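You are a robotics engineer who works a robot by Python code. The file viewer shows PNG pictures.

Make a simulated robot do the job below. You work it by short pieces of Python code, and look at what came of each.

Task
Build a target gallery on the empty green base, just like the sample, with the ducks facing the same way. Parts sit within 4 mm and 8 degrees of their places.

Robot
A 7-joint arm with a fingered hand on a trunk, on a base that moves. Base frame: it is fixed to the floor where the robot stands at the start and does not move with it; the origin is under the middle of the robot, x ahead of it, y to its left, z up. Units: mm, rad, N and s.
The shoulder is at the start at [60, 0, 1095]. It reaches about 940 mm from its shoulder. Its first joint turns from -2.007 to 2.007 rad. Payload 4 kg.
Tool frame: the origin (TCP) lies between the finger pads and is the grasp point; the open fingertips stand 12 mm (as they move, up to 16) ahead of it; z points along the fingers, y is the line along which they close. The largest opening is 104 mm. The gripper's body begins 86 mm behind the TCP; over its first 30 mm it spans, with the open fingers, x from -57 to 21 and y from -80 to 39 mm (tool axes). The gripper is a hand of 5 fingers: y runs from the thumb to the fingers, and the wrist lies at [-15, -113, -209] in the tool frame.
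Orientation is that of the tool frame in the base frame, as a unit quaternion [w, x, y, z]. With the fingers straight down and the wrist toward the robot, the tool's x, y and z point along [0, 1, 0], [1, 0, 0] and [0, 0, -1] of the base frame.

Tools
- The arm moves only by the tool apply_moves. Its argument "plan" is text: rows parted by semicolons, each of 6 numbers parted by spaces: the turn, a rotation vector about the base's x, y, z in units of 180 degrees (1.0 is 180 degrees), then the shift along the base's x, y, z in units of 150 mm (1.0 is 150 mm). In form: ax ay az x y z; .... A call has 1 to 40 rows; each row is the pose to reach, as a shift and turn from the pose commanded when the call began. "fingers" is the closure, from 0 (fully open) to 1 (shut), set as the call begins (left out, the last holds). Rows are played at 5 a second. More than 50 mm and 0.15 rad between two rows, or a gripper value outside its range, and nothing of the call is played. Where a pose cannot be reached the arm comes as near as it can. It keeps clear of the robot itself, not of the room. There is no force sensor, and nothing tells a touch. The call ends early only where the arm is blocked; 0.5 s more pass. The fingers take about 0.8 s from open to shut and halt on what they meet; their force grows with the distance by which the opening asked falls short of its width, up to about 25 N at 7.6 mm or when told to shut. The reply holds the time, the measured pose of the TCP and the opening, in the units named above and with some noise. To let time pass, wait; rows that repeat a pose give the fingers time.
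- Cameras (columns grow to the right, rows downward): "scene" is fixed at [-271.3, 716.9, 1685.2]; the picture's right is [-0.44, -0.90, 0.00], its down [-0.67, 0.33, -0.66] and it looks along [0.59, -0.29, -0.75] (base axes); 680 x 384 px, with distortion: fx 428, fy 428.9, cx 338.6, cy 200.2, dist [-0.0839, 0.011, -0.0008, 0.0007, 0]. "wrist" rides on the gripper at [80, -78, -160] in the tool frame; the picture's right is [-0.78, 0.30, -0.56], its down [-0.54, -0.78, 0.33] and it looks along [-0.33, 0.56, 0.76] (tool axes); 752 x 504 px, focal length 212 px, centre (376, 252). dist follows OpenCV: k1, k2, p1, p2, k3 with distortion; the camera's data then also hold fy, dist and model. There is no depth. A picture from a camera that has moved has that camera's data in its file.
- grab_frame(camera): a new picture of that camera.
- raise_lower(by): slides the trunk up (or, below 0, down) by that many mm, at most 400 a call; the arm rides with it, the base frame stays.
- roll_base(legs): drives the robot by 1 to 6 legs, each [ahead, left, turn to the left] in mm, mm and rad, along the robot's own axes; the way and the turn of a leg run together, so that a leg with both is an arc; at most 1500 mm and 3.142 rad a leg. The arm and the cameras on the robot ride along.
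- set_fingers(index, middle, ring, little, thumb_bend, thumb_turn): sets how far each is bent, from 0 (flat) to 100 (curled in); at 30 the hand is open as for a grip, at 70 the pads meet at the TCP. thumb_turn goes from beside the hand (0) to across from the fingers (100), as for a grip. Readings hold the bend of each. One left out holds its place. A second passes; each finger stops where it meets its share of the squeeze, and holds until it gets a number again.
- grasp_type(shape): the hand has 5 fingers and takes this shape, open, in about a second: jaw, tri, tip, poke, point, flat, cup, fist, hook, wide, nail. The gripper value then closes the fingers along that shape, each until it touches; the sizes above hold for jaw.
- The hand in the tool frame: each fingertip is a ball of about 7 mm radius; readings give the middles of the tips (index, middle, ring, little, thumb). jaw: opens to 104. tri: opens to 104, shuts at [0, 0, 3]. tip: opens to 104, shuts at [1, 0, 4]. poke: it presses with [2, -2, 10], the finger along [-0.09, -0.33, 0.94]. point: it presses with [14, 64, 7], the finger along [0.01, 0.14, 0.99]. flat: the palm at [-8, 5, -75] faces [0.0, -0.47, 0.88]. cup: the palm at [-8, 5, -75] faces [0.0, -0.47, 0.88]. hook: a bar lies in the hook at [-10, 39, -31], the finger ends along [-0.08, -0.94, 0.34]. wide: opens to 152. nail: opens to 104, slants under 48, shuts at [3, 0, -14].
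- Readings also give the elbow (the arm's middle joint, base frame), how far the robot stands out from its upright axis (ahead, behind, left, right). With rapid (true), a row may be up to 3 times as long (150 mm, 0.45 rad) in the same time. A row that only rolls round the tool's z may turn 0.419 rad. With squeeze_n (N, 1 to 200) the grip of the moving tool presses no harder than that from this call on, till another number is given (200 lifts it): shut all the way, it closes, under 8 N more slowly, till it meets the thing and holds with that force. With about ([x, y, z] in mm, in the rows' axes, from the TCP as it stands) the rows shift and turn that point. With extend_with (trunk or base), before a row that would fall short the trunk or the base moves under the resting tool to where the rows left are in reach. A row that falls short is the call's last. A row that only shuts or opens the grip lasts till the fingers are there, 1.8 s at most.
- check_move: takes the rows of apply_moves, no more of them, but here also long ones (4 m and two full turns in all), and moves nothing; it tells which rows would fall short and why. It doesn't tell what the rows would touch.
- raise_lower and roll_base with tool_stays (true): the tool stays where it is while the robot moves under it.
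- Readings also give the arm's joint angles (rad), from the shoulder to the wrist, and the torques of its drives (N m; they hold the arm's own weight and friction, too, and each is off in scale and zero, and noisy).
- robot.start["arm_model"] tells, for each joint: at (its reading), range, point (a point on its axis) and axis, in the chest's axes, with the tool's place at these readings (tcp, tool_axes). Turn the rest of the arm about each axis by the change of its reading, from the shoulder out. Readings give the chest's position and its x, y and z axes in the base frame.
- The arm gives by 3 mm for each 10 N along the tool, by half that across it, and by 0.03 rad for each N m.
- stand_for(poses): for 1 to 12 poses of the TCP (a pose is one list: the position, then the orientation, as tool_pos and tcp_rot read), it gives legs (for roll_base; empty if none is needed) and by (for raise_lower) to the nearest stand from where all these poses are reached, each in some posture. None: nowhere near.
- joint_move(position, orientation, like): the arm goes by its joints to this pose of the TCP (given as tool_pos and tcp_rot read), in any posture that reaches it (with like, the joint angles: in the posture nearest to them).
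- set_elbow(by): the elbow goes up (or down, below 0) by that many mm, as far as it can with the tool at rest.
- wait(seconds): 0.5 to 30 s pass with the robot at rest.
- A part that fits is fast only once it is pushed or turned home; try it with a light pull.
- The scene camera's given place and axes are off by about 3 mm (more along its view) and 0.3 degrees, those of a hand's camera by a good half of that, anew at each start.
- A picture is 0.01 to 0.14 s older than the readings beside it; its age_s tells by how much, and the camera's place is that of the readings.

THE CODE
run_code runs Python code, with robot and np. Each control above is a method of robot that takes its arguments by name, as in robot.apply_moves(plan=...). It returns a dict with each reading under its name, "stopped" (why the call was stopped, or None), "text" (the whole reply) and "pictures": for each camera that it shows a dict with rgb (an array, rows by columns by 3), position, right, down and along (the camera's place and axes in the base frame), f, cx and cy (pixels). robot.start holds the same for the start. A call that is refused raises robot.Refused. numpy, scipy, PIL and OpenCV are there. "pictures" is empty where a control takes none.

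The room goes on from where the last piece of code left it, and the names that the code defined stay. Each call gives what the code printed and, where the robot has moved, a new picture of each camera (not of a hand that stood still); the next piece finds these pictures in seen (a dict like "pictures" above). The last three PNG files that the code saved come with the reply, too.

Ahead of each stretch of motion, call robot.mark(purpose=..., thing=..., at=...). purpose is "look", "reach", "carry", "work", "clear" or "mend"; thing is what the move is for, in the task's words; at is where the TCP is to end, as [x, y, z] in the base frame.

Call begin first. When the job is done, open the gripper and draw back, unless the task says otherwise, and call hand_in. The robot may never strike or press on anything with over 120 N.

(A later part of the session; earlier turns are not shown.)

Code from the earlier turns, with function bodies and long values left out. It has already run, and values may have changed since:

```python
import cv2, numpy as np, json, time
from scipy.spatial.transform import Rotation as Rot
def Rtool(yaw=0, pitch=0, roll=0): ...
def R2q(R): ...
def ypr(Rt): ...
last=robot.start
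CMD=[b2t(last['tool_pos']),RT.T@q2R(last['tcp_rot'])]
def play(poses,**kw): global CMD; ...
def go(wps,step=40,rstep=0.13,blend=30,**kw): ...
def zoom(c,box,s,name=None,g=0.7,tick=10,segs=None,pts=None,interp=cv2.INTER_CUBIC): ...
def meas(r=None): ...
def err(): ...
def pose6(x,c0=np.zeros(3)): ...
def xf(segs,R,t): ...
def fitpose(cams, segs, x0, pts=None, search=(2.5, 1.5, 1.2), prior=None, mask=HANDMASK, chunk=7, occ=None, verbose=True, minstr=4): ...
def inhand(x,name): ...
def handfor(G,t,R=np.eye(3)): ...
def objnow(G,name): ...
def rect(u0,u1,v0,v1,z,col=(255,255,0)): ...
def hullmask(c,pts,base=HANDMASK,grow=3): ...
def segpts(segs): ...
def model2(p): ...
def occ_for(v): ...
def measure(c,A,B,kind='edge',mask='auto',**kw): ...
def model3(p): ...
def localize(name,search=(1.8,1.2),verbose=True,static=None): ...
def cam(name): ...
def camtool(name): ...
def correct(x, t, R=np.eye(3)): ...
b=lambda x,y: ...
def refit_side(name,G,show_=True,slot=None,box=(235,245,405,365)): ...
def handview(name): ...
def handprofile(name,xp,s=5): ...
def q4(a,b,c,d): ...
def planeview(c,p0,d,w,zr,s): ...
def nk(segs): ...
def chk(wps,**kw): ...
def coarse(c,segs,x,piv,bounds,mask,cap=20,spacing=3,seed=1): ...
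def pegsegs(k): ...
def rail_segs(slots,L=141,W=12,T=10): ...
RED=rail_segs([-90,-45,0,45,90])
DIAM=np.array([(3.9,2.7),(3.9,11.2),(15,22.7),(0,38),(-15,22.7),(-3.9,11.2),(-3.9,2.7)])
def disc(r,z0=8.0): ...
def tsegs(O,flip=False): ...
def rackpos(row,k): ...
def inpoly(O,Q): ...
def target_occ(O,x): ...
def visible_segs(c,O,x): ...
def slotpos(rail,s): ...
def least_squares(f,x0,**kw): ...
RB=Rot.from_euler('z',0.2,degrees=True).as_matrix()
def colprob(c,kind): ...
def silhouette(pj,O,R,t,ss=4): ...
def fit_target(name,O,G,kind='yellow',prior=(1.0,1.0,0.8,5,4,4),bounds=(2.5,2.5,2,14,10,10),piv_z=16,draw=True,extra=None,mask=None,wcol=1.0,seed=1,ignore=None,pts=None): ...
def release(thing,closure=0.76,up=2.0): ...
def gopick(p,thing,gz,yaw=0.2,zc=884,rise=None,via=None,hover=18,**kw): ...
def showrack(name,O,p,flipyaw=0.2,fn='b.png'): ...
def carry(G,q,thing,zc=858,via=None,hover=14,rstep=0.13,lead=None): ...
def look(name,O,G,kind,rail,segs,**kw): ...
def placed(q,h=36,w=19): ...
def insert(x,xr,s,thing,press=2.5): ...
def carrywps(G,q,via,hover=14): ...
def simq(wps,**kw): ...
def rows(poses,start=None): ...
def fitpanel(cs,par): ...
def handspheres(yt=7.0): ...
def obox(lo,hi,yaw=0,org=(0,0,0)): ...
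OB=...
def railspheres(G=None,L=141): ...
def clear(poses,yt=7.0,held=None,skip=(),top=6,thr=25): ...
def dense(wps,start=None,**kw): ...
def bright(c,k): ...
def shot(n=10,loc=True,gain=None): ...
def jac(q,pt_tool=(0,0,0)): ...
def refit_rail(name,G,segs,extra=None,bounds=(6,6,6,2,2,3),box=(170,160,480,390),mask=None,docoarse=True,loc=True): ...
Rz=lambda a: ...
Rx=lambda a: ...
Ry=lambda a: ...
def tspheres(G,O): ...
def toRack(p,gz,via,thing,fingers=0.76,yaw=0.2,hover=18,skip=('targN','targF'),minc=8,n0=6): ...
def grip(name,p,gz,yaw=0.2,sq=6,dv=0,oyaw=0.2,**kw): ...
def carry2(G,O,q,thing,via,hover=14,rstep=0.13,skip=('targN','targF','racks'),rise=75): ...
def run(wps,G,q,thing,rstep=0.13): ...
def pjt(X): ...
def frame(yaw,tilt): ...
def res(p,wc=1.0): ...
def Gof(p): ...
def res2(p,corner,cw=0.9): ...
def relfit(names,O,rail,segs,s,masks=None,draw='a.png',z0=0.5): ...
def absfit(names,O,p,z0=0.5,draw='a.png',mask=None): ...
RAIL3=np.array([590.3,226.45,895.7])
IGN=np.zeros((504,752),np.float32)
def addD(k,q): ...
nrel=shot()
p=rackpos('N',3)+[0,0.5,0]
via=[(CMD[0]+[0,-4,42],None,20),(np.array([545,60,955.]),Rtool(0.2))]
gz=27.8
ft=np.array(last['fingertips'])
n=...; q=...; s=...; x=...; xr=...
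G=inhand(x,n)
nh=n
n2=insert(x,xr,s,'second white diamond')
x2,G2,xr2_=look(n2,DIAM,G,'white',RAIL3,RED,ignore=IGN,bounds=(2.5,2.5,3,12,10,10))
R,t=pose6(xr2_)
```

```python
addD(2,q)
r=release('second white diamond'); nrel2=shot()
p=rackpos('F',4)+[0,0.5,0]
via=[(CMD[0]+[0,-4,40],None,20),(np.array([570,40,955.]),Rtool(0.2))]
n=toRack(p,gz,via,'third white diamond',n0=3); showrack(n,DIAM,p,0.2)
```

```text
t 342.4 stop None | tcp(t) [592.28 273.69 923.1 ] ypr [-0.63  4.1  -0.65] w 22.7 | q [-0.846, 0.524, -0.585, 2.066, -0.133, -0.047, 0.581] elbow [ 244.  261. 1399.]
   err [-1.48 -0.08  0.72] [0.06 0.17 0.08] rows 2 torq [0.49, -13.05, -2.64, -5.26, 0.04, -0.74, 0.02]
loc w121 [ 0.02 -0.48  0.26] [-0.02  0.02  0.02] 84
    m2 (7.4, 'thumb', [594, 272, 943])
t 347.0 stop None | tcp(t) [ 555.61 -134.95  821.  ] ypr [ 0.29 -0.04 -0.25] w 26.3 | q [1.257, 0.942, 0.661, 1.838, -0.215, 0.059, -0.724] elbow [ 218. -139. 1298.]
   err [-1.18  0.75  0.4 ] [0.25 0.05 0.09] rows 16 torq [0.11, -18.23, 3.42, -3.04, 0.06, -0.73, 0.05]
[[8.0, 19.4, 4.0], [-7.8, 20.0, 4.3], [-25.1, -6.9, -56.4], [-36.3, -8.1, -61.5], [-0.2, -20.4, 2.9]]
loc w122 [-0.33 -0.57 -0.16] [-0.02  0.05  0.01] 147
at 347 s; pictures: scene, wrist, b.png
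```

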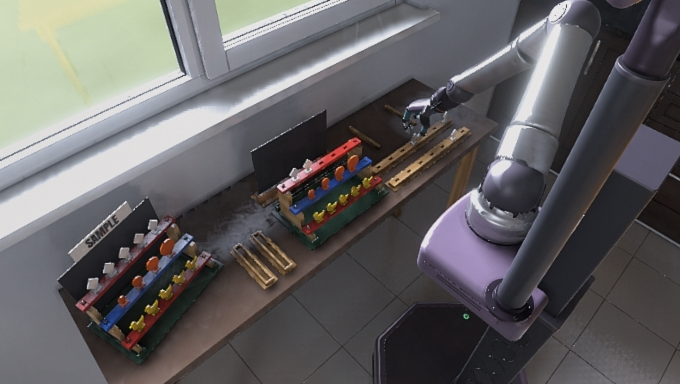

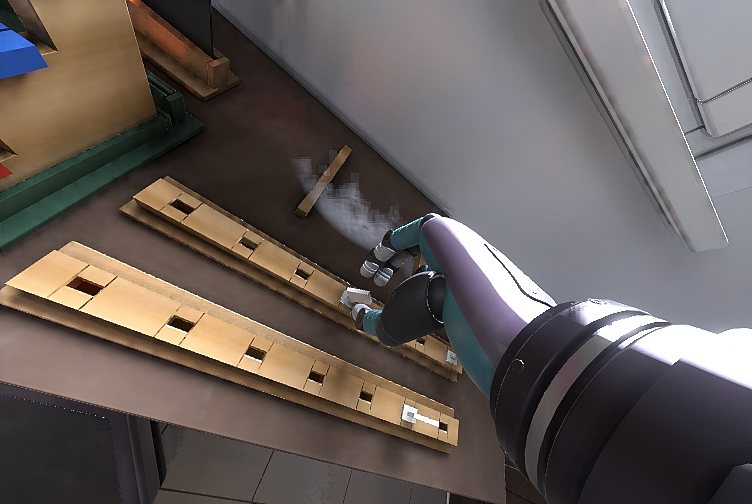

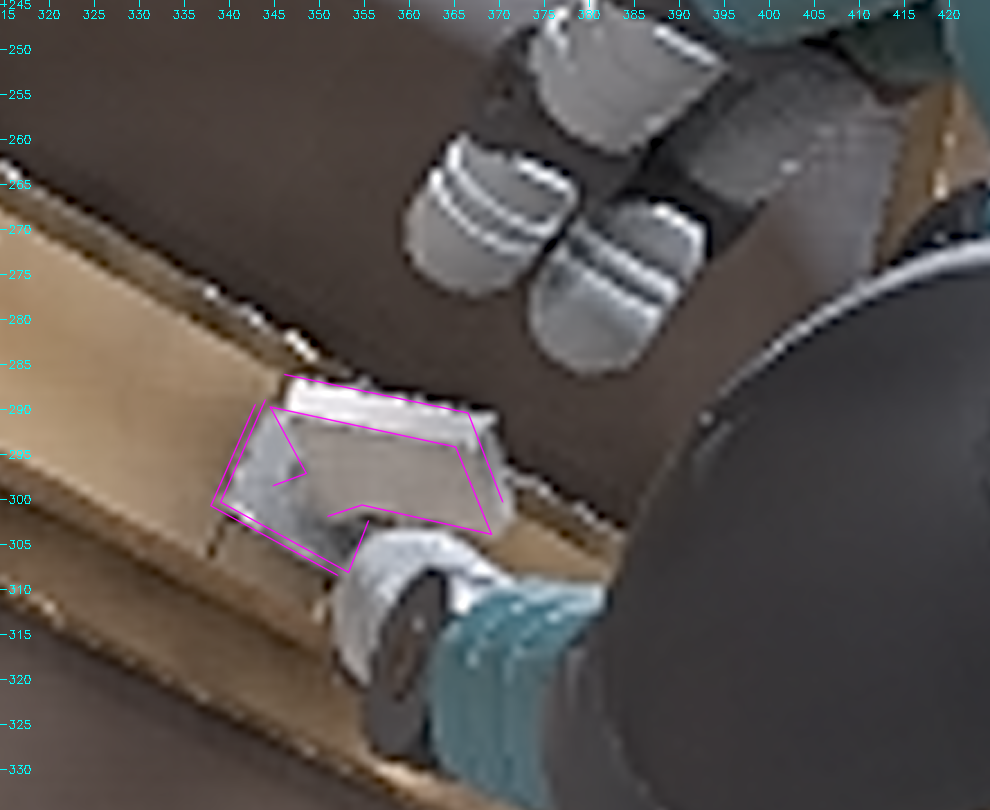

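```python
DIAM=np.array([[3.9,2.7],[3.9,12.2],[15,23.6],[0,39],[-15,23.6],[-3.9,12.2],[-3.9,2.7]])
gz=28.2
G,n=grip(n,p,gz,dv=-0.5); showrack(n,DIAM,p,0.2)
ft=np.array(last['fingertips'])
if abs(ft[0,1]-ft[4,1])<19 and abs(ft[1,1]-ft[4,1])<19 and abs(ft[0,1]-ft[1,1])<4.5:
    s=0; q=slotpos(RAIL3,s)
    wps=carry2(G,DIAM,q,'',[(np.array([572,10,958.]),None)],rise=75)
    n=run(wps,G,q,'third white diamond')
    IGN[:, :346]=1
    x,G2,xr=look(n,DIAM,G,'white',RAIL3,RED,ignore=IGN*(1-((np.arange(752)[None]>=343)&(np.arange(752)[None]<346)&(np.arange(504)[:,None]>286))),bounds=(2.5,2.5,2,12,10,10))
```

```text
shift [  0.68  -0.59 -18.56]
t 348.3 stop None | tcp(t) [ 555.68 -137.48  802.  ] ypr [ 0.29 -0.07 -0.09] w 26.3 | q [1.243, 0.99, 0.641, 1.82, -0.227, 0.03, -0.735] elbow [ 225. -147. 1287.]
   err [-1.79 -1.19 -0.04] [0.09 0.07 0.09] rows 4 torq [0.4, -17.75, 3.51, -3.25, -0.09, -0.75, -0.04]
t 349.9 stop None | tcp(t) [ 555.59 -137.45  801.7 ] ypr [ 0.29 -0.04 -0.25] w 1.6 | q [1.243, 0.991, 0.641, 1.82, -0.229, 0.03, -0.735] elbow [ 225. -147. 1287.]
   err [-1.89 -1.16 -0.34] [0.25 0.05 0.09] rows 1 torq [0.62, -17.82, 3.79, -3.07, -0.02, -0.68, -0.01]
[[7.2, 9.0, 4.2], [-9.1, 5.3, 4.2], [-25.7, -7.9, -58.0], [-35.5, -8.0, -64.0], [-0.7, -8.1, 2.4]] [69.0, 70.0, 97.0, 98.0, 69.0, 100.0]
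loc w123 [0.04 0.   0.34] [ 0.01 -0.01  0.  ] 145
in hand [ 1.33 -0.69 27.09]
    rail3 (3.7, 'held', [593, 225, 937])
    m2 (12.5, 'held', [593, 225, 937])
t 354.7 stop None | tcp(t) [590.39 224.86 938.8 ] ypr [ 0.45  0.   -0.  ] w 0.2 | q [-0.464, 0.403, -0.291, 2.061, -0.407, 0.066, 0.634] elbow [ 252.  193. 1418.]
   err [-2.43 -0.16  2.02] [-0.24 -0.05  0.16] rows 18 torq [0.85, -13.93, -1.18, -5.44, -0.11, -0.82, -0.04]
[[9.0, 7.1, 4.1], [-8.0, 4.9, 3.2], [-24.5, -3.5, -65.3], [-37.1, -5.2, -70.1], [0.6, -8.8, 3.4]] [70.0, 70.0, 100.0, 100.0, 69.0, 100.0]
loc w124 [-0.11 -0.06 -0.22] [ 0.02  0.05 -0.1 ] 93
fit [589.71 226.28 895.84  -0.02  -0.08   0.28] sd [0.08 0.11 0.12 0.08 0.26 0.05] n [78] rms 0.49
target [588.06 226.08 912.13   2.87   2.99  -2.36] change [-0.52 -0.84  0.58  3.06  2.97 -2.58] score [-98.5   7.2   0.7] tab tip [587.6  226.54 903.15]
at 355 s; pictures: scene, wrist, b.png, a.png
```

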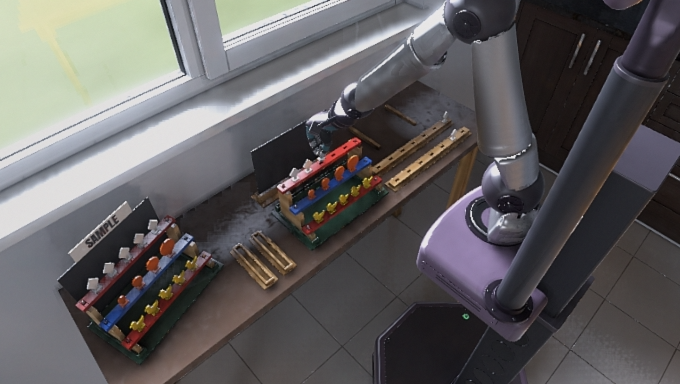

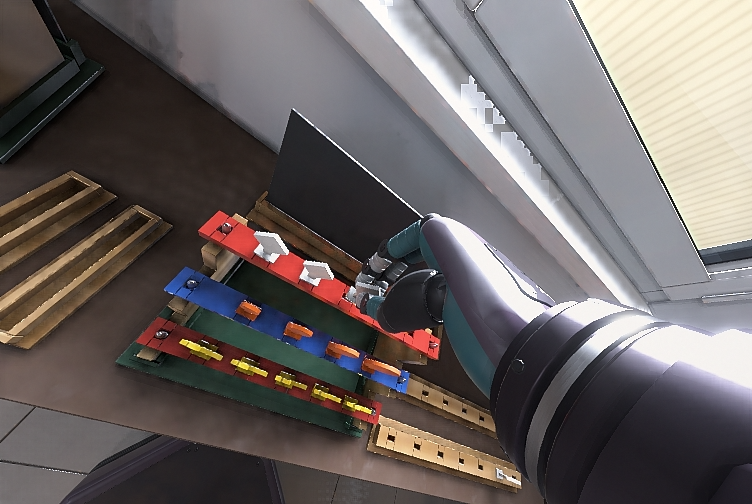

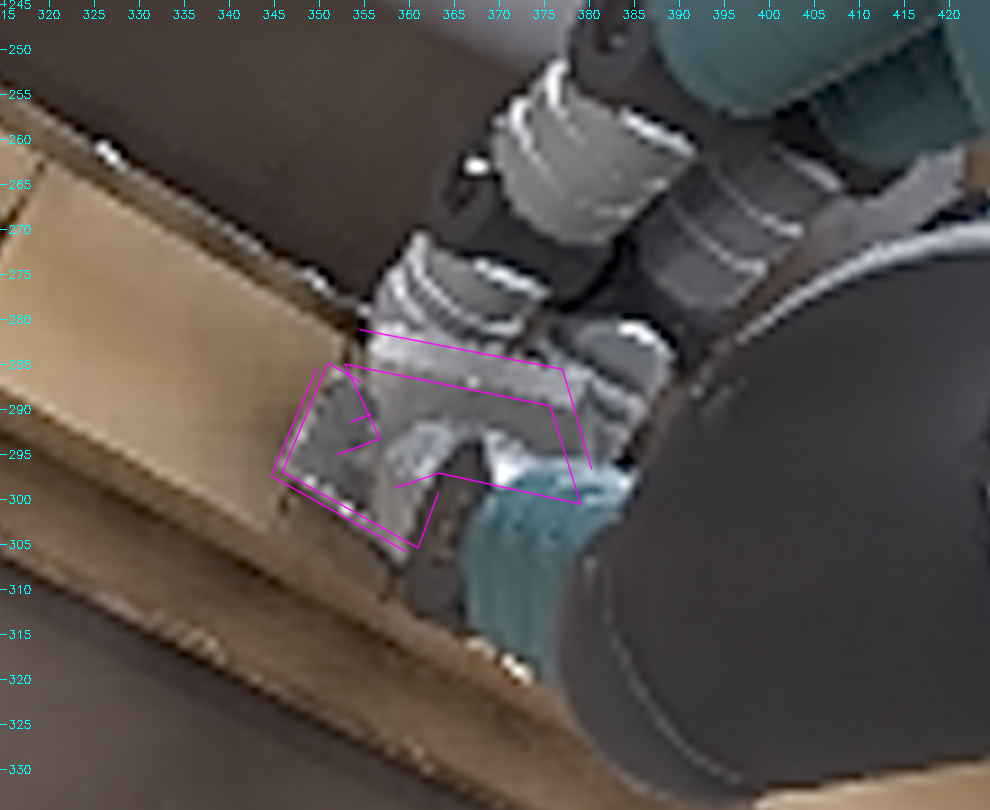

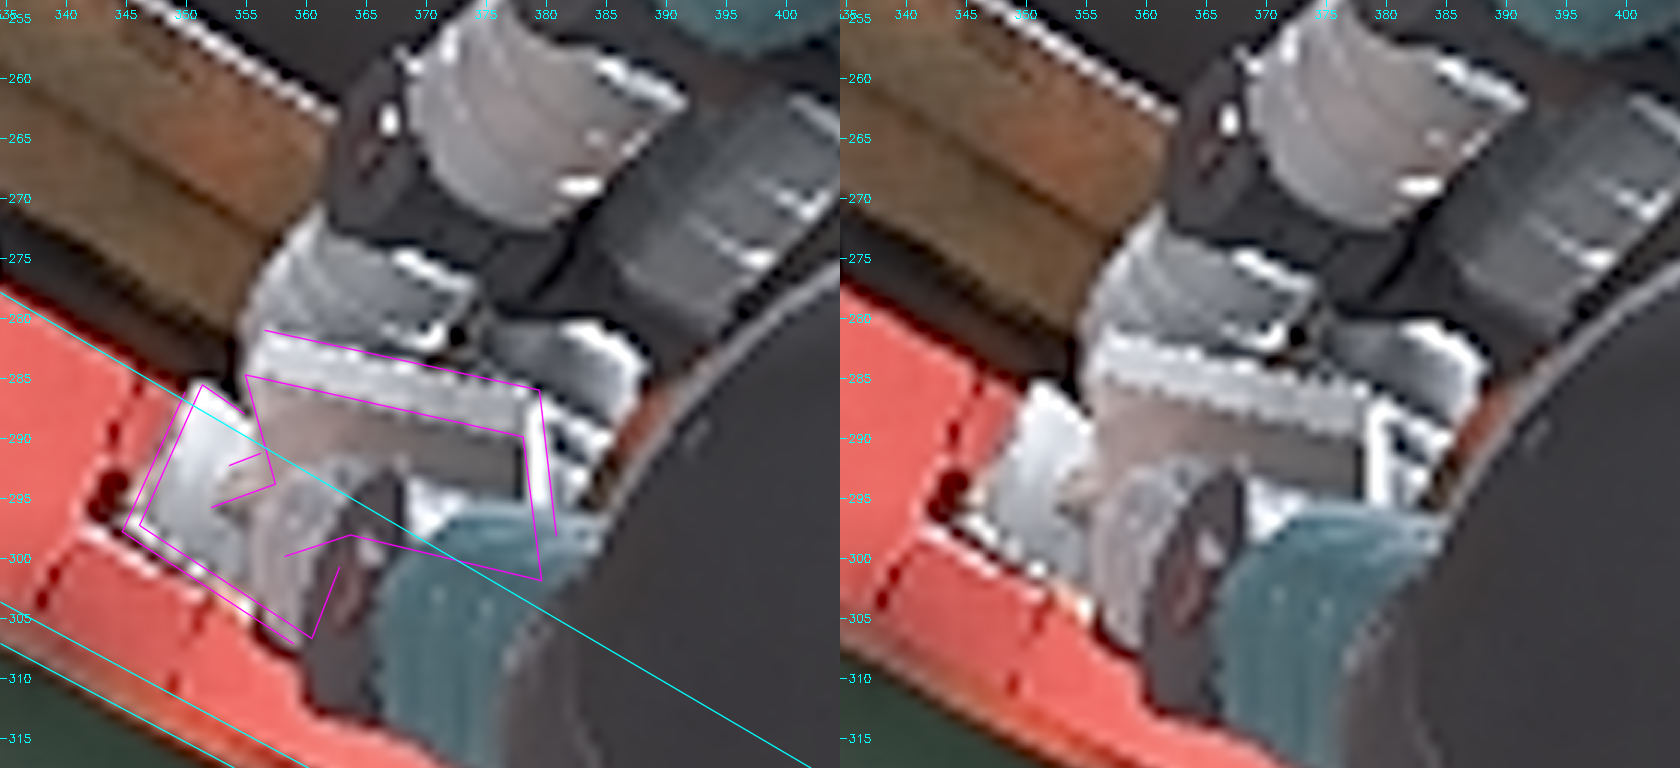

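```python
IGN=IGN*(1-((np.arange(752)[None]>=343)&(np.arange(752)[None]<346)&(np.arange(504)[:,None]>286))).astype(np.float32)
G=inhand(x,n); nh3=n
n3=insert(x,xr,s,'third white diamond')
x2,G2,xr2_=look(n3,DIAM,G,'white',RAIL3,RED,ignore=IGN,bounds=(2.5,2.5,3,12,10,10))
R,t=pose6(xr2_); print('rel',R.T@(x2[:3]-t)-[0,s,0])
d=relfit([nrel,nh,n2,nh3,n3],DIAM,RAIL3,RED,90,draw=None)
d=relfit([nrel2,nh3,n3],DIAM,RAIL3,RED,45,draw='b.png')
```

```text
slot [589.71 226.28 895.84] tab off [-2.11  0.26  7.31]
t 356.8 stop None | tcp(t) [592.93 226.7  920.7 ] ypr [2.99 2.81 2.79] w 0.1 | q [-0.651, 0.487, -0.489, 2.091, -0.41, -0.066, 0.651] elbow [ 255.  232. 1403.]
   err [-0.26  0.06  3.27] [-0.09  0.05  0.07] rows 8 torq [0.38, -10.15, -2.1, -2.76, 0.03, -0.14, -0.07]
[[9.4, 6.0, 3.8], [-9.1, 4.3, 4.7], [-24.5, -3.5, -65.3], [-37.1, -5.2, -70.1], [0.6, -8.8, 3.4]] [70.0, 71.0, 100.0, 100.0, 69.0, 100.0]
loc w125 [ 0.19 -0.32 -0.16] [-0.04 -0.01 -0.11] 92
fit [590.55 226.42 895.88  -0.06  -0.06   0.18] sd [0.08 0.11 0.12 0.08 0.24 0.05] n [88] rms 0.5
target [591.56 225.45 894.02  -0.54   1.23  -4.86] change [-0.15 -0.56  0.05 -0.62  1.19 -5.  ] score [-90.2   5.8   0.5] tab tip [591.36 225.37 885.02]
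rel [ 1.01 -0.97 -1.87]
rel [-0.67 -0.08  1.2   0.11  1.12 -1.05] sd [0.12 0.09 0.22 0.26 0.2  0.31] 176
rel [-0.47  0.51  1.07  0.65  1.31  2.32] sd [0.21 0.14 0.44 0.36 0.3  0.42] 102
at 357 s; pictures: scene, wrist, a.png, b.png
```

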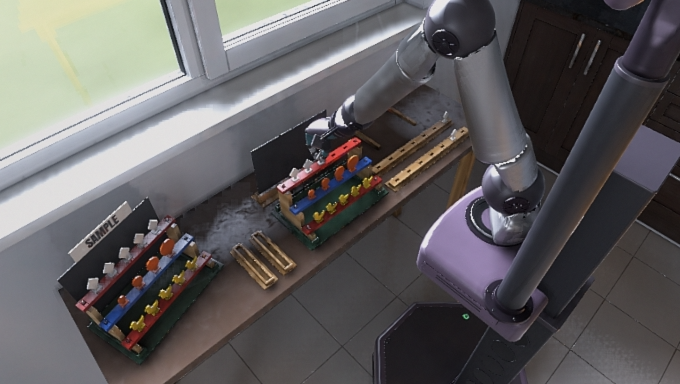

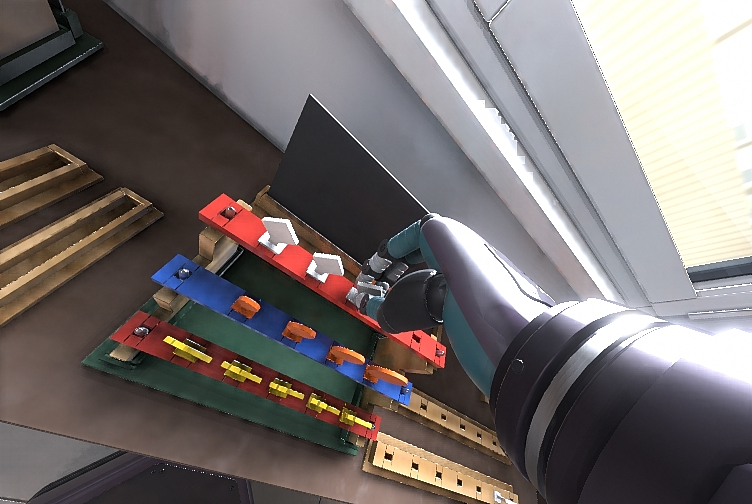

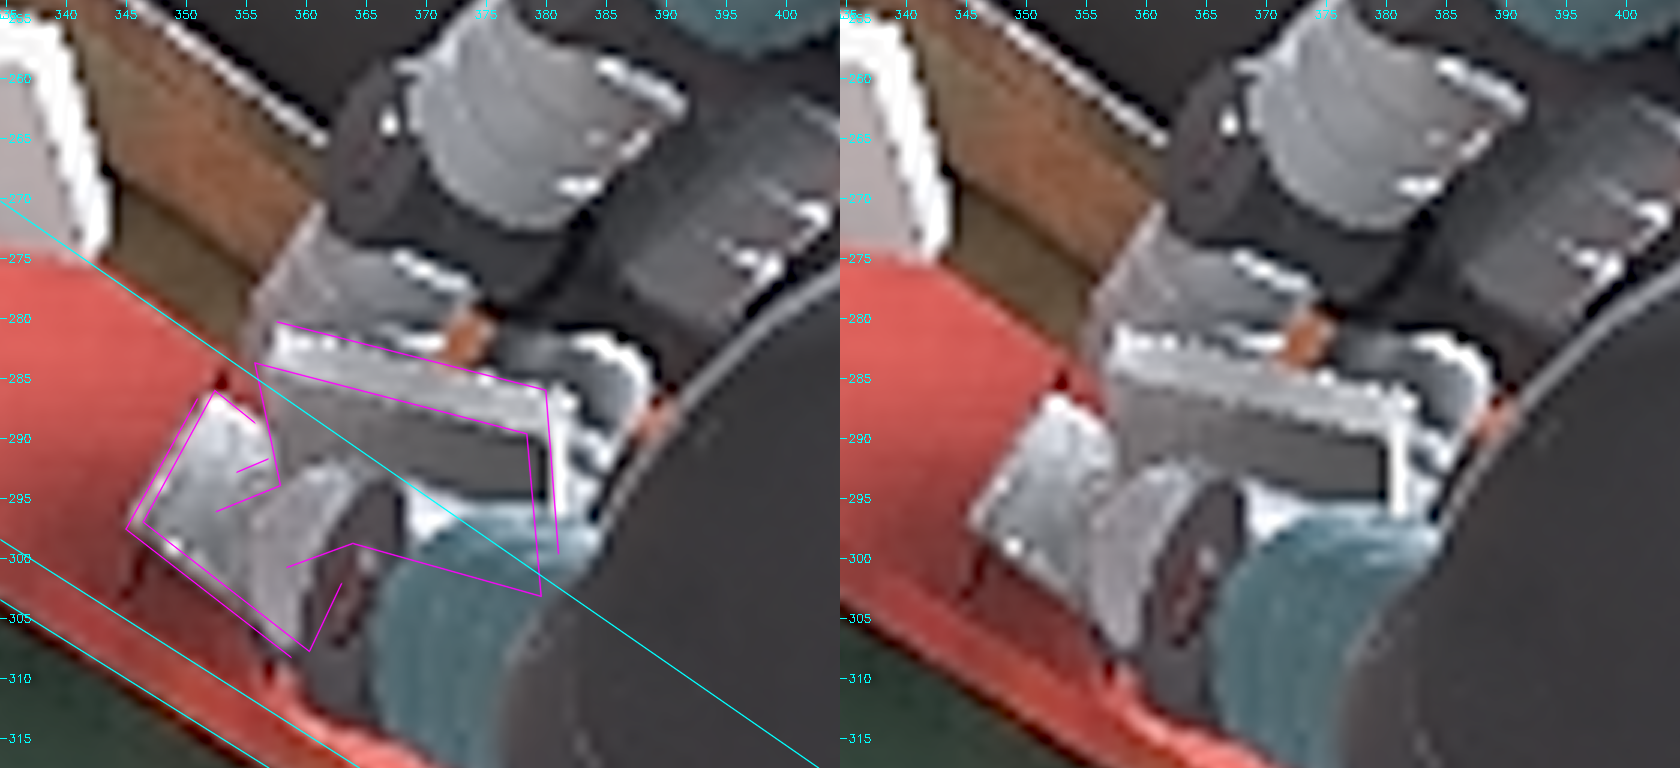

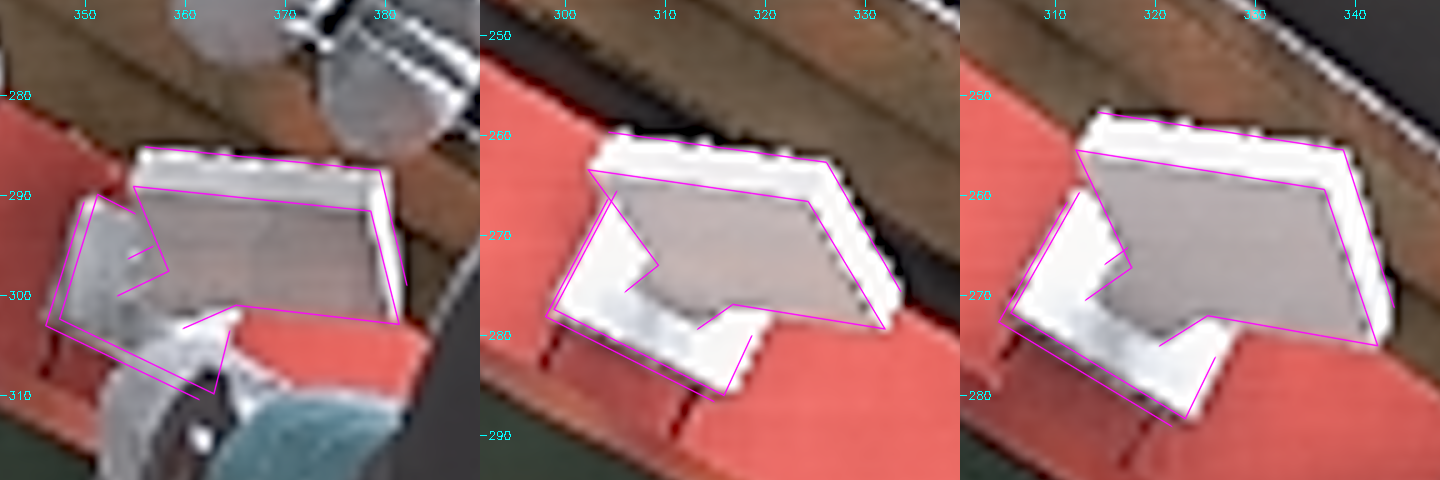

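```python
D=Rot.from_euler('z',4.5,degrees=True).as_matrix(); pv=x2[:3]
r=play([(pv+D@(CMD[0]-pv)+[-0.3,0,0.8],D@CMD[1])]); print(r['fingertips'])
n3b=shot(); x2,G2,xr2_=look(n3b,DIAM,G2,'white',RAIL3,RED,ignore=IGN,bounds=(2.5,2.5,3,12,10,10))
```

```text
t 357.6 stop None | tcp(t) [591.21 225.86 920.3 ] ypr [7.29 2.99 2.71] w 0.1 | q [-0.545, 0.464, -0.387, 2.098, -0.482, -0.094, 0.618] elbow [ 265.  208. 1407.]
   err [-1.58 -0.9   2.07] [ 0.01 -0.12 -0.13] rows 1 torq [0.53, -11.88, -1.01, -3.04, -0.13, -0.36, -0.08]
[[9.6, 6.6, 4.4], [-9.1, 4.3, 4.7], [-24.5, -3.5, -65.3], [-37.1, -5.2, -70.1], [0.6, -8.8, 3.4]]
loc w126 [ 0.19 -0.05 -0.25] [-0.   -0.02 -0.01] 70
fit [589.79 226.35 895.75   0.01  -0.04   0.26] sd [0.07 0.12 0.11 0.08 0.24 0.05] n [90] rms 0.41
target [590.93 225.82 894.43   2.06   1.8   -0.98] change [ 0.53 -0.28  0.74  2.51  0.76 -0.56] score [-88.4   4.8   0.4] tab tip [590.65 226.15 885.44]
at 358 s; pictures: scene, wrist, a.png
```

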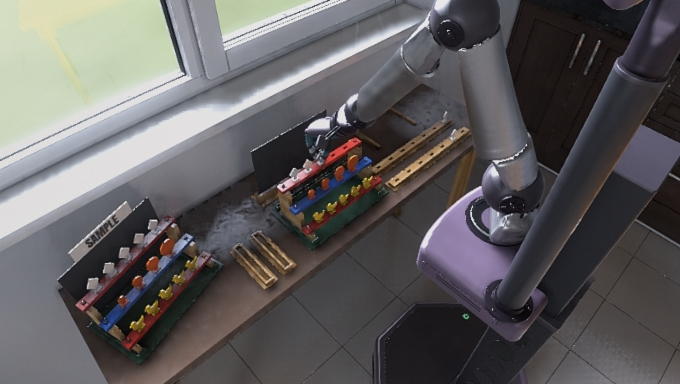

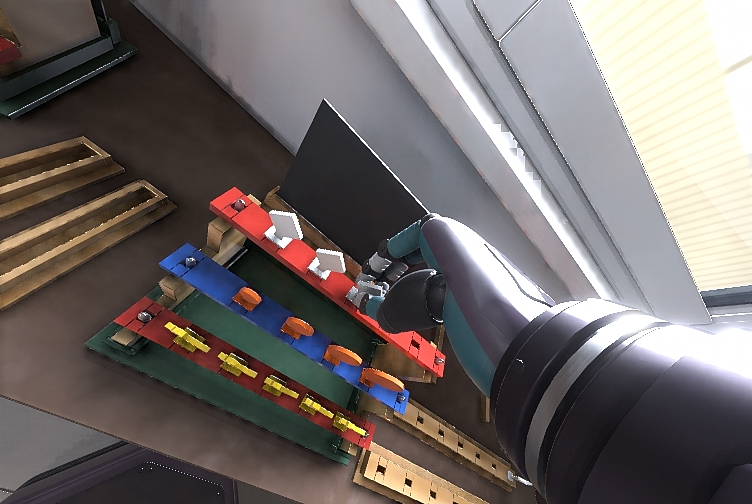

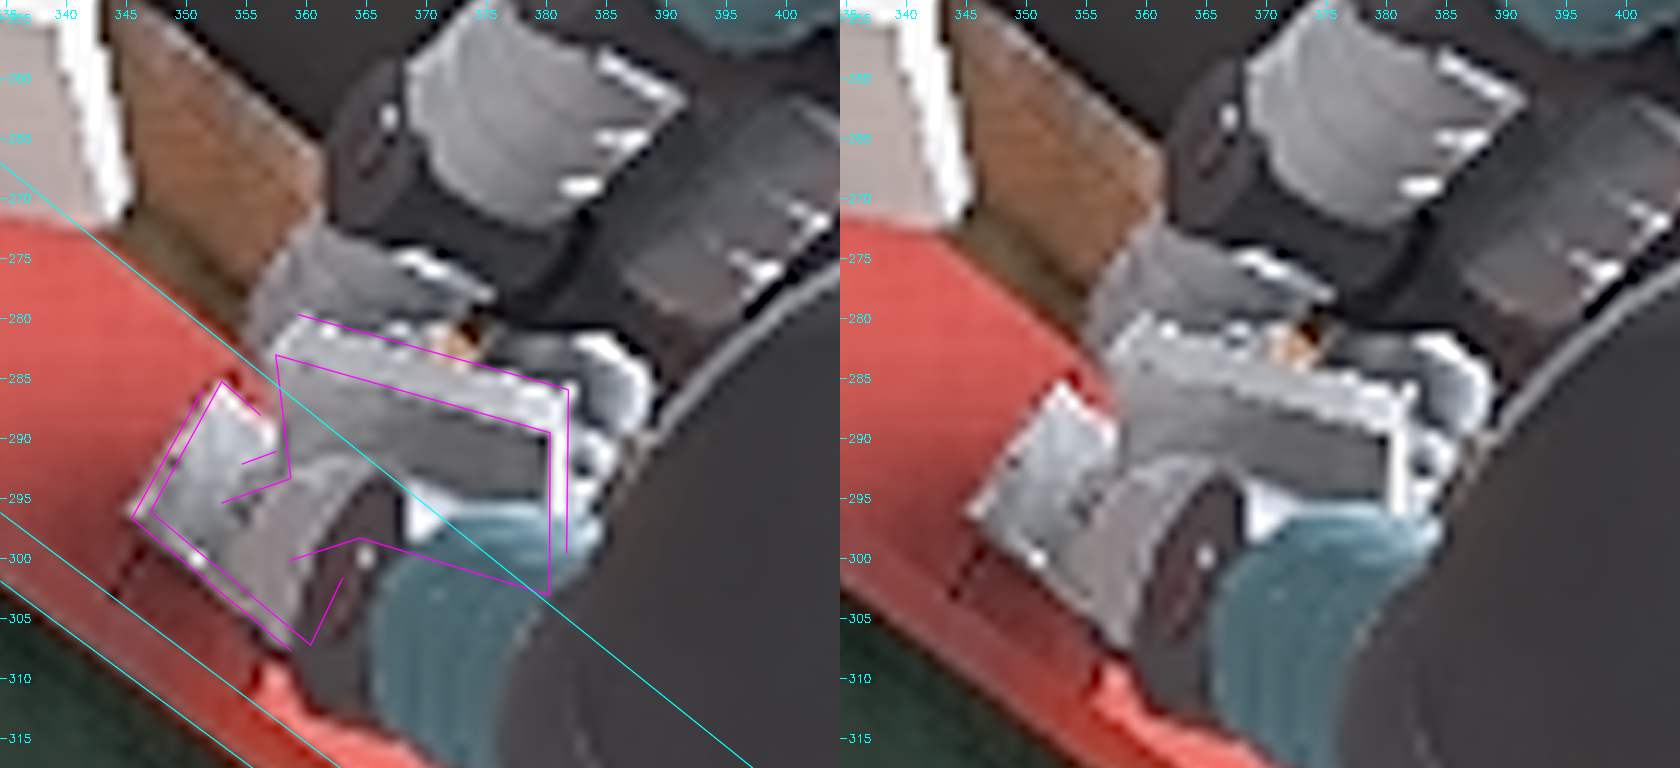

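```python
addD(3,q)
r=release('third white diamond',up=1.5); nrel3=shot()
p=rackpos('N',6)+[0,0.5,0]
via=[(CMD[0]+[0,-4,40],None,20),(np.array([550,20,955.]),Rtool(0.2))]
n=toRack(p,gz,via,'fourth white diamond',n0=3); showrack(n,DIAM,p,0.2)
```

```text
t 358.5 stop None | tcp(t) [591.46 225.99 920.6 ] ypr [7.45 2.79 2.84] w 22.4 | q [-0.536, 0.463, -0.379, 2.096, -0.487, -0.089, 0.618] elbow [ 264.  212. 1409.]
   err [-1.33 -0.77 -0.13] [-0.14  0.05  0.02] rows 2 torq [0.05, -14.04, -2.02, -4.64, 0.06, -0.83, -0.02]
loc w127 [ 0.19  0.26 -0.25] [ 0.05 -0.02 -0.03] 72
    m3 (8.1, 'thumb', [593, 225, 942])
t 363.4 stop None | tcp(t) [ 477.09 -244.85  821.5 ] ypr [ 0.19 -0.25  0.04] w 24.3 | q [1.651, 1.098, 0.864, 1.71, -0.464, 0.312, -0.822] elbow [ 108. -182. 1254.]
   err [-5.03  0.85  0.5 ] [-0.05  0.25 -0.01] rows 18 torq [0.23, -18.82, 4.94, -2.53, 0.19, -0.68, 0.04]
[[9.1, 19.2, 3.3], [-10.0, 19.8, 4.3], [-25.5, -6.7, -54.5], [-35.6, -9.2, -61.9], [0.1, -20.7, 3.3]]
loc w128 [ 0.34  0.6  -1.16] [ 0.06 -0.01  0.02] 166
at 363 s; pictures: scene, wrist, b.png
```

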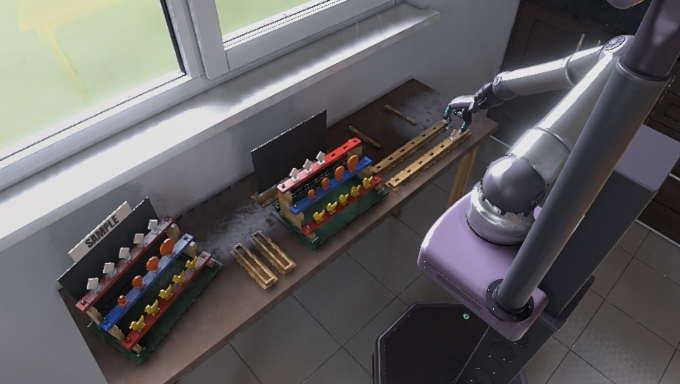

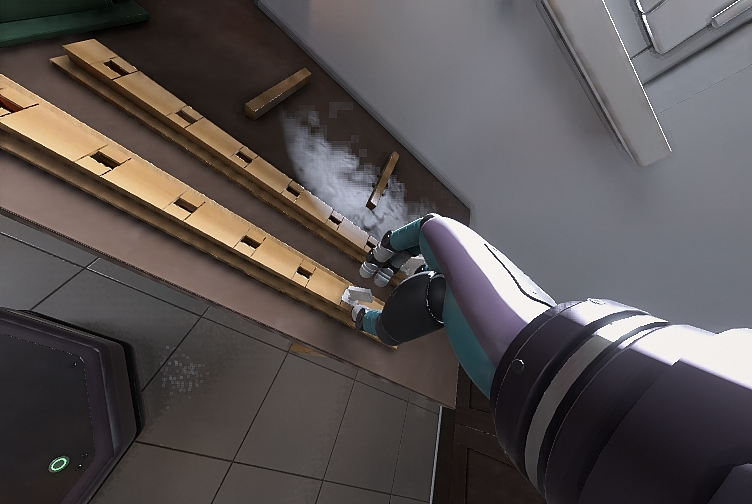

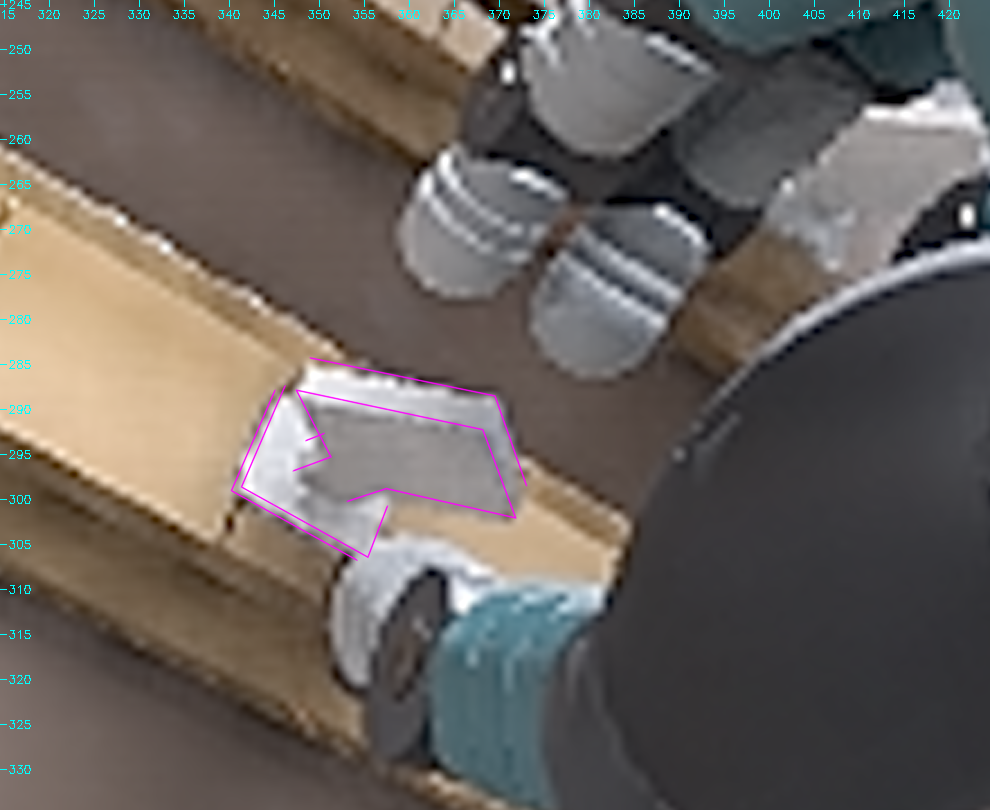

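```python
def grip(name,p,gz,yaw=0.2,sq=6,dv=0,du=0,oyaw=0.2,**kw):
    P,Rh=camtool(name); ydir=Rh[:,1]; want=p+[du,dv,gz]+0.9*ydir*[1,1,0]
    d=want-P; d[2]-=0.6; print('shift',d)
    go([(CMD[0]+d*[1,1,0.6],None,8),(CMD[0]+d,None,6)],blend=2,**kw)
    r=play([(CMD[0],CMD[1])],fingers=1.0,squeeze_n=sq); print(r['fingertips'],r['bend'])
    n=shot(); G=inhand(np.r_[p,0,0,oyaw],n); print('in hand',G[1]); return G,n
G,n=grip(n,p,gz,dv=0,du=-1.5); showrack(n,DIAM,p,0.2)
ft=np.array(last['fingertips'])
if abs(ft[0,1]-ft[4,1])<19 and abs(ft[1,1]-ft[4,1])<19 and abs(ft[0,1]-ft[1,1])<4.5:
    s=-45; q=slotpos(RAIL3,s)
    wps=carry2(G,DIAM,q,'',[(np.array([548,-10,955.]),None)],rise=65)
    n=run(wps,G,q,'fourth white diamond')
    x,G2,xr=look(n,DIAM,G,'white',RAIL3,RED,ignore=IGN,bounds=(2.5,2.5,2,12,10,10))
```

```text
shift [  1.58  -1.52 -17.8 ]
t 364.7 stop None | tcp(t) [ 481.94 -247.14  803.2 ] ypr [ 0.19 -0.25  0.04] w 24.3 | q [1.628, 1.14, 0.841, 1.682, -0.475, 0.293, -0.833] elbow [ 116. -190. 1243.]
   err [-1.77  0.08  0.  ] [-0.05  0.25 -0.01] rows 4 torq [0.36, -18.34, 4.93, -2.82, 0.09, -0.69, -0.03]
t 366.2 stop None | tcp(t) [ 481.84 -247.11  803.3 ] ypr [ 0.19 -0.16 -0.02] w 0.2 | q [1.63, 1.14, 0.841, 1.682, -0.475, 0.295, -0.833] elbow [ 116. -190. 1243.]
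   err [-1.87  0.11  0.1 ] [ 0.02  0.16 -0.01] rows 1 torq [1.23, -18.92, 5.26, -3.07, 0.09, -0.63, -0.05]
[[7.5, 3.7, 4.1], [-8.2, 6.7, 3.1], [-25.7, -7.4, -58.4], [-36.1, -8.1, -65.2], [-1.3, -9.9, 3.1]] [68.0, 70.0, 97.0, 99.0, 69.0, 100.0]
loc w129 [ 0.15  0.35 -1.32] [0.03 0.07 0.03] 151
in hand [ 1.11 -1.75 27.1 ]
    rail3 (3.7, 'held', [594, 180, 937])
    m3 (12.5, 'held', [594, 180, 937])
t 371.5 stop None | tcp(t) [592.64 180.41 936.8 ] ypr [ 0.19 -0.18  0.14] w 0.2 | q [-0.209, 0.384, -0.133, 2.077, -0.354, 0.045, 0.457] elbow [ 256.  159. 1419.]
   err [-1.48  0.09  0.01] [-0.18 -0.04 -0.03] rows 20 torq [1.02, -12.94, -0.82, -5.21, -0.08, -0.91, -0.04]
[[7.8, 3.9, 4.3], [-8.6, 7.5, 4.3], [-24.7, -3.7, -65.4], [-36.8, -6.1, -69.8], [-1.0, -9.3, 3.6]] [68.0, 70.0, 100.0, 100.0, 70.0, 100.0]
loc w130 [0.03 0.51 0.19] [ 0.05  0.03 -0.08] 113
fit [590.38 225.6  895.75   0.02  -0.02   0.18] sd [0.07 0.15 0.14 0.09 0.24 0.05] n [85] rms 0.45
target [588.95 181.58 909.87   0.05   2.67   9.99] change [-0.94 -0.59 -0.06  0.17  2.69  9.89] score [-84.9   7.1   1.9] tab tip [588.53 181.55 900.88]
at 371 s; pictures: scene, wrist, b.png, a.png
```

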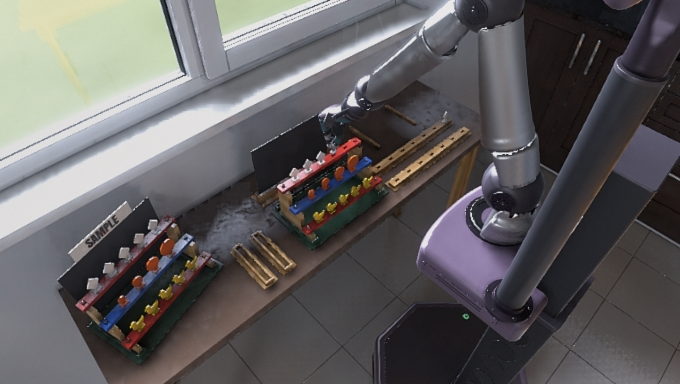

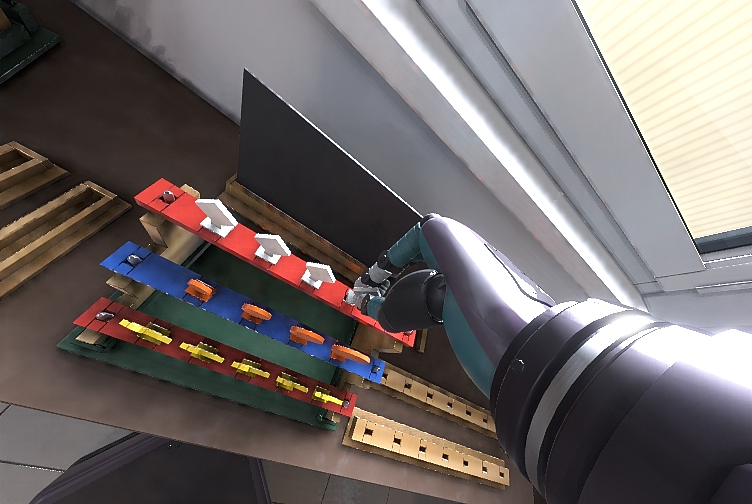

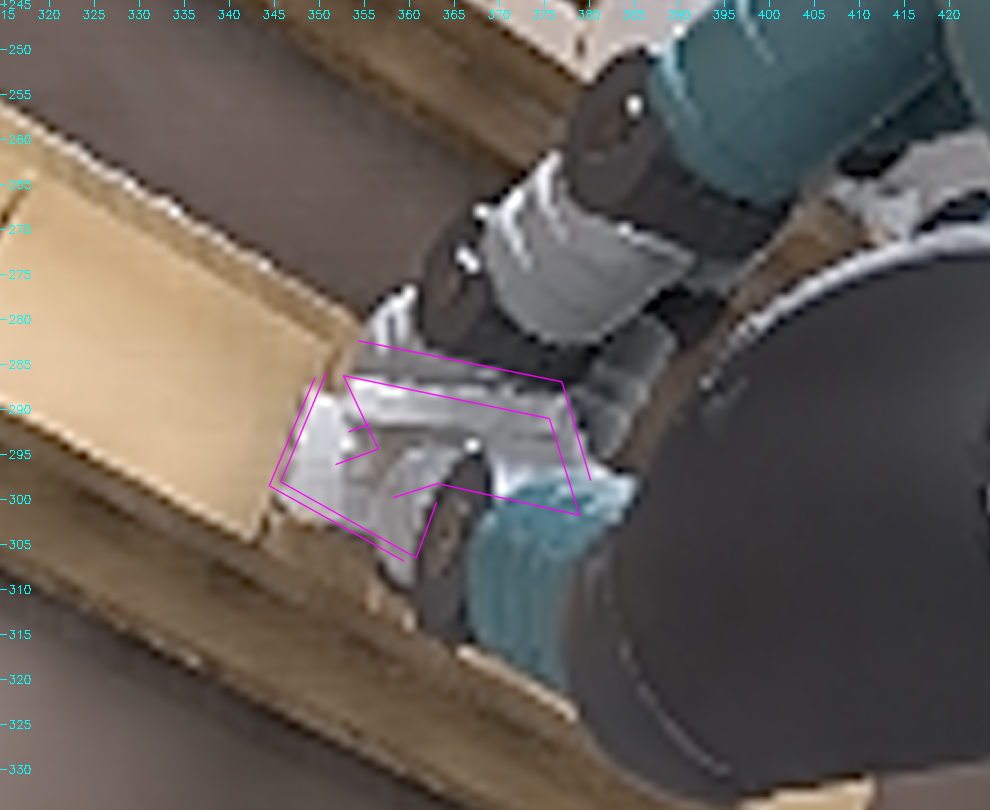

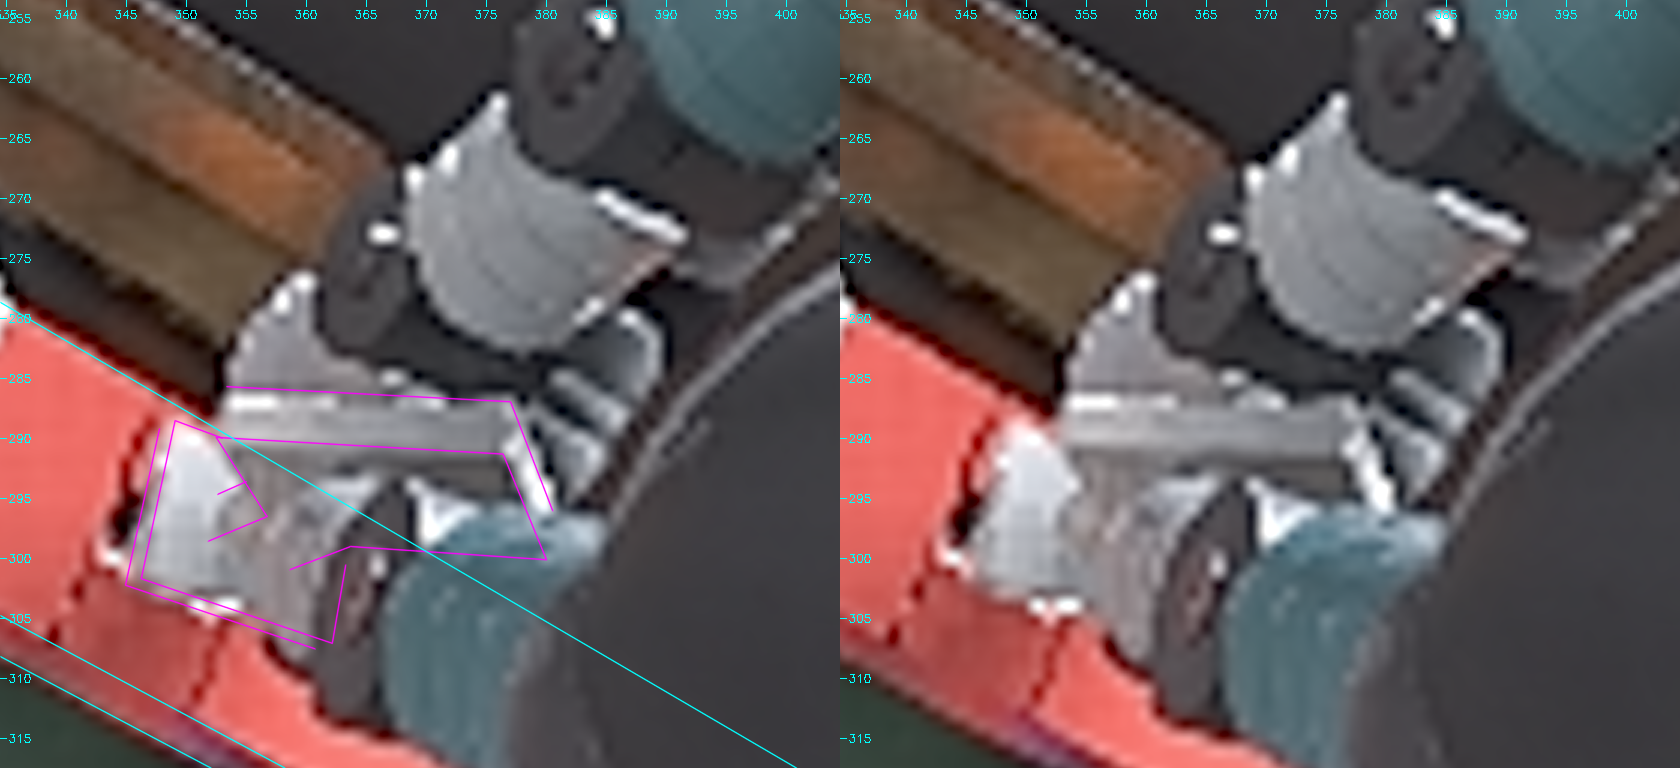

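```python
G1=inhand(x,n)
x,G2,xr=look(n,DIAM,G1,'white',RAIL3,RED,ignore=IGN,bounds=(2,2,1.5,8,8,10))
c=cam(n); zoom(c,(120,160,430,370),5,'b.png',segs=nk(xf(RED,*pose6(xr))),g=0.7)
t1=correct(x,slotpos(RAIL3,s)+[0,0,11],RB); t2=correct(x,slotpos(RAIL3,s)+[0,0,-3],RB); print(ypr(t1[1]))
clear(dense([t1,t2]),7,None,thr=25)
```

```text
fit [590.38 225.6  895.75   0.02  -0.02   0.18] sd [0.07 0.15 0.14 0.09 0.24 0.05] n [85] rms 0.45
target [588.94 181.58 909.88   0.04   2.67   9.98] change [-0.    0.    0.01 -0.01  0.   -0.01] score [-83.9   7.1   0. ] tab tip [588.52 181.55 900.89]
[-9.56  2.44 -0.22]
    rail3 (12.5, 'thumb', [594, 179, 920])
    m3 (16.3, 'finger', [594, 180, 937])
at 371 s; pictures: a.png, b.png
```

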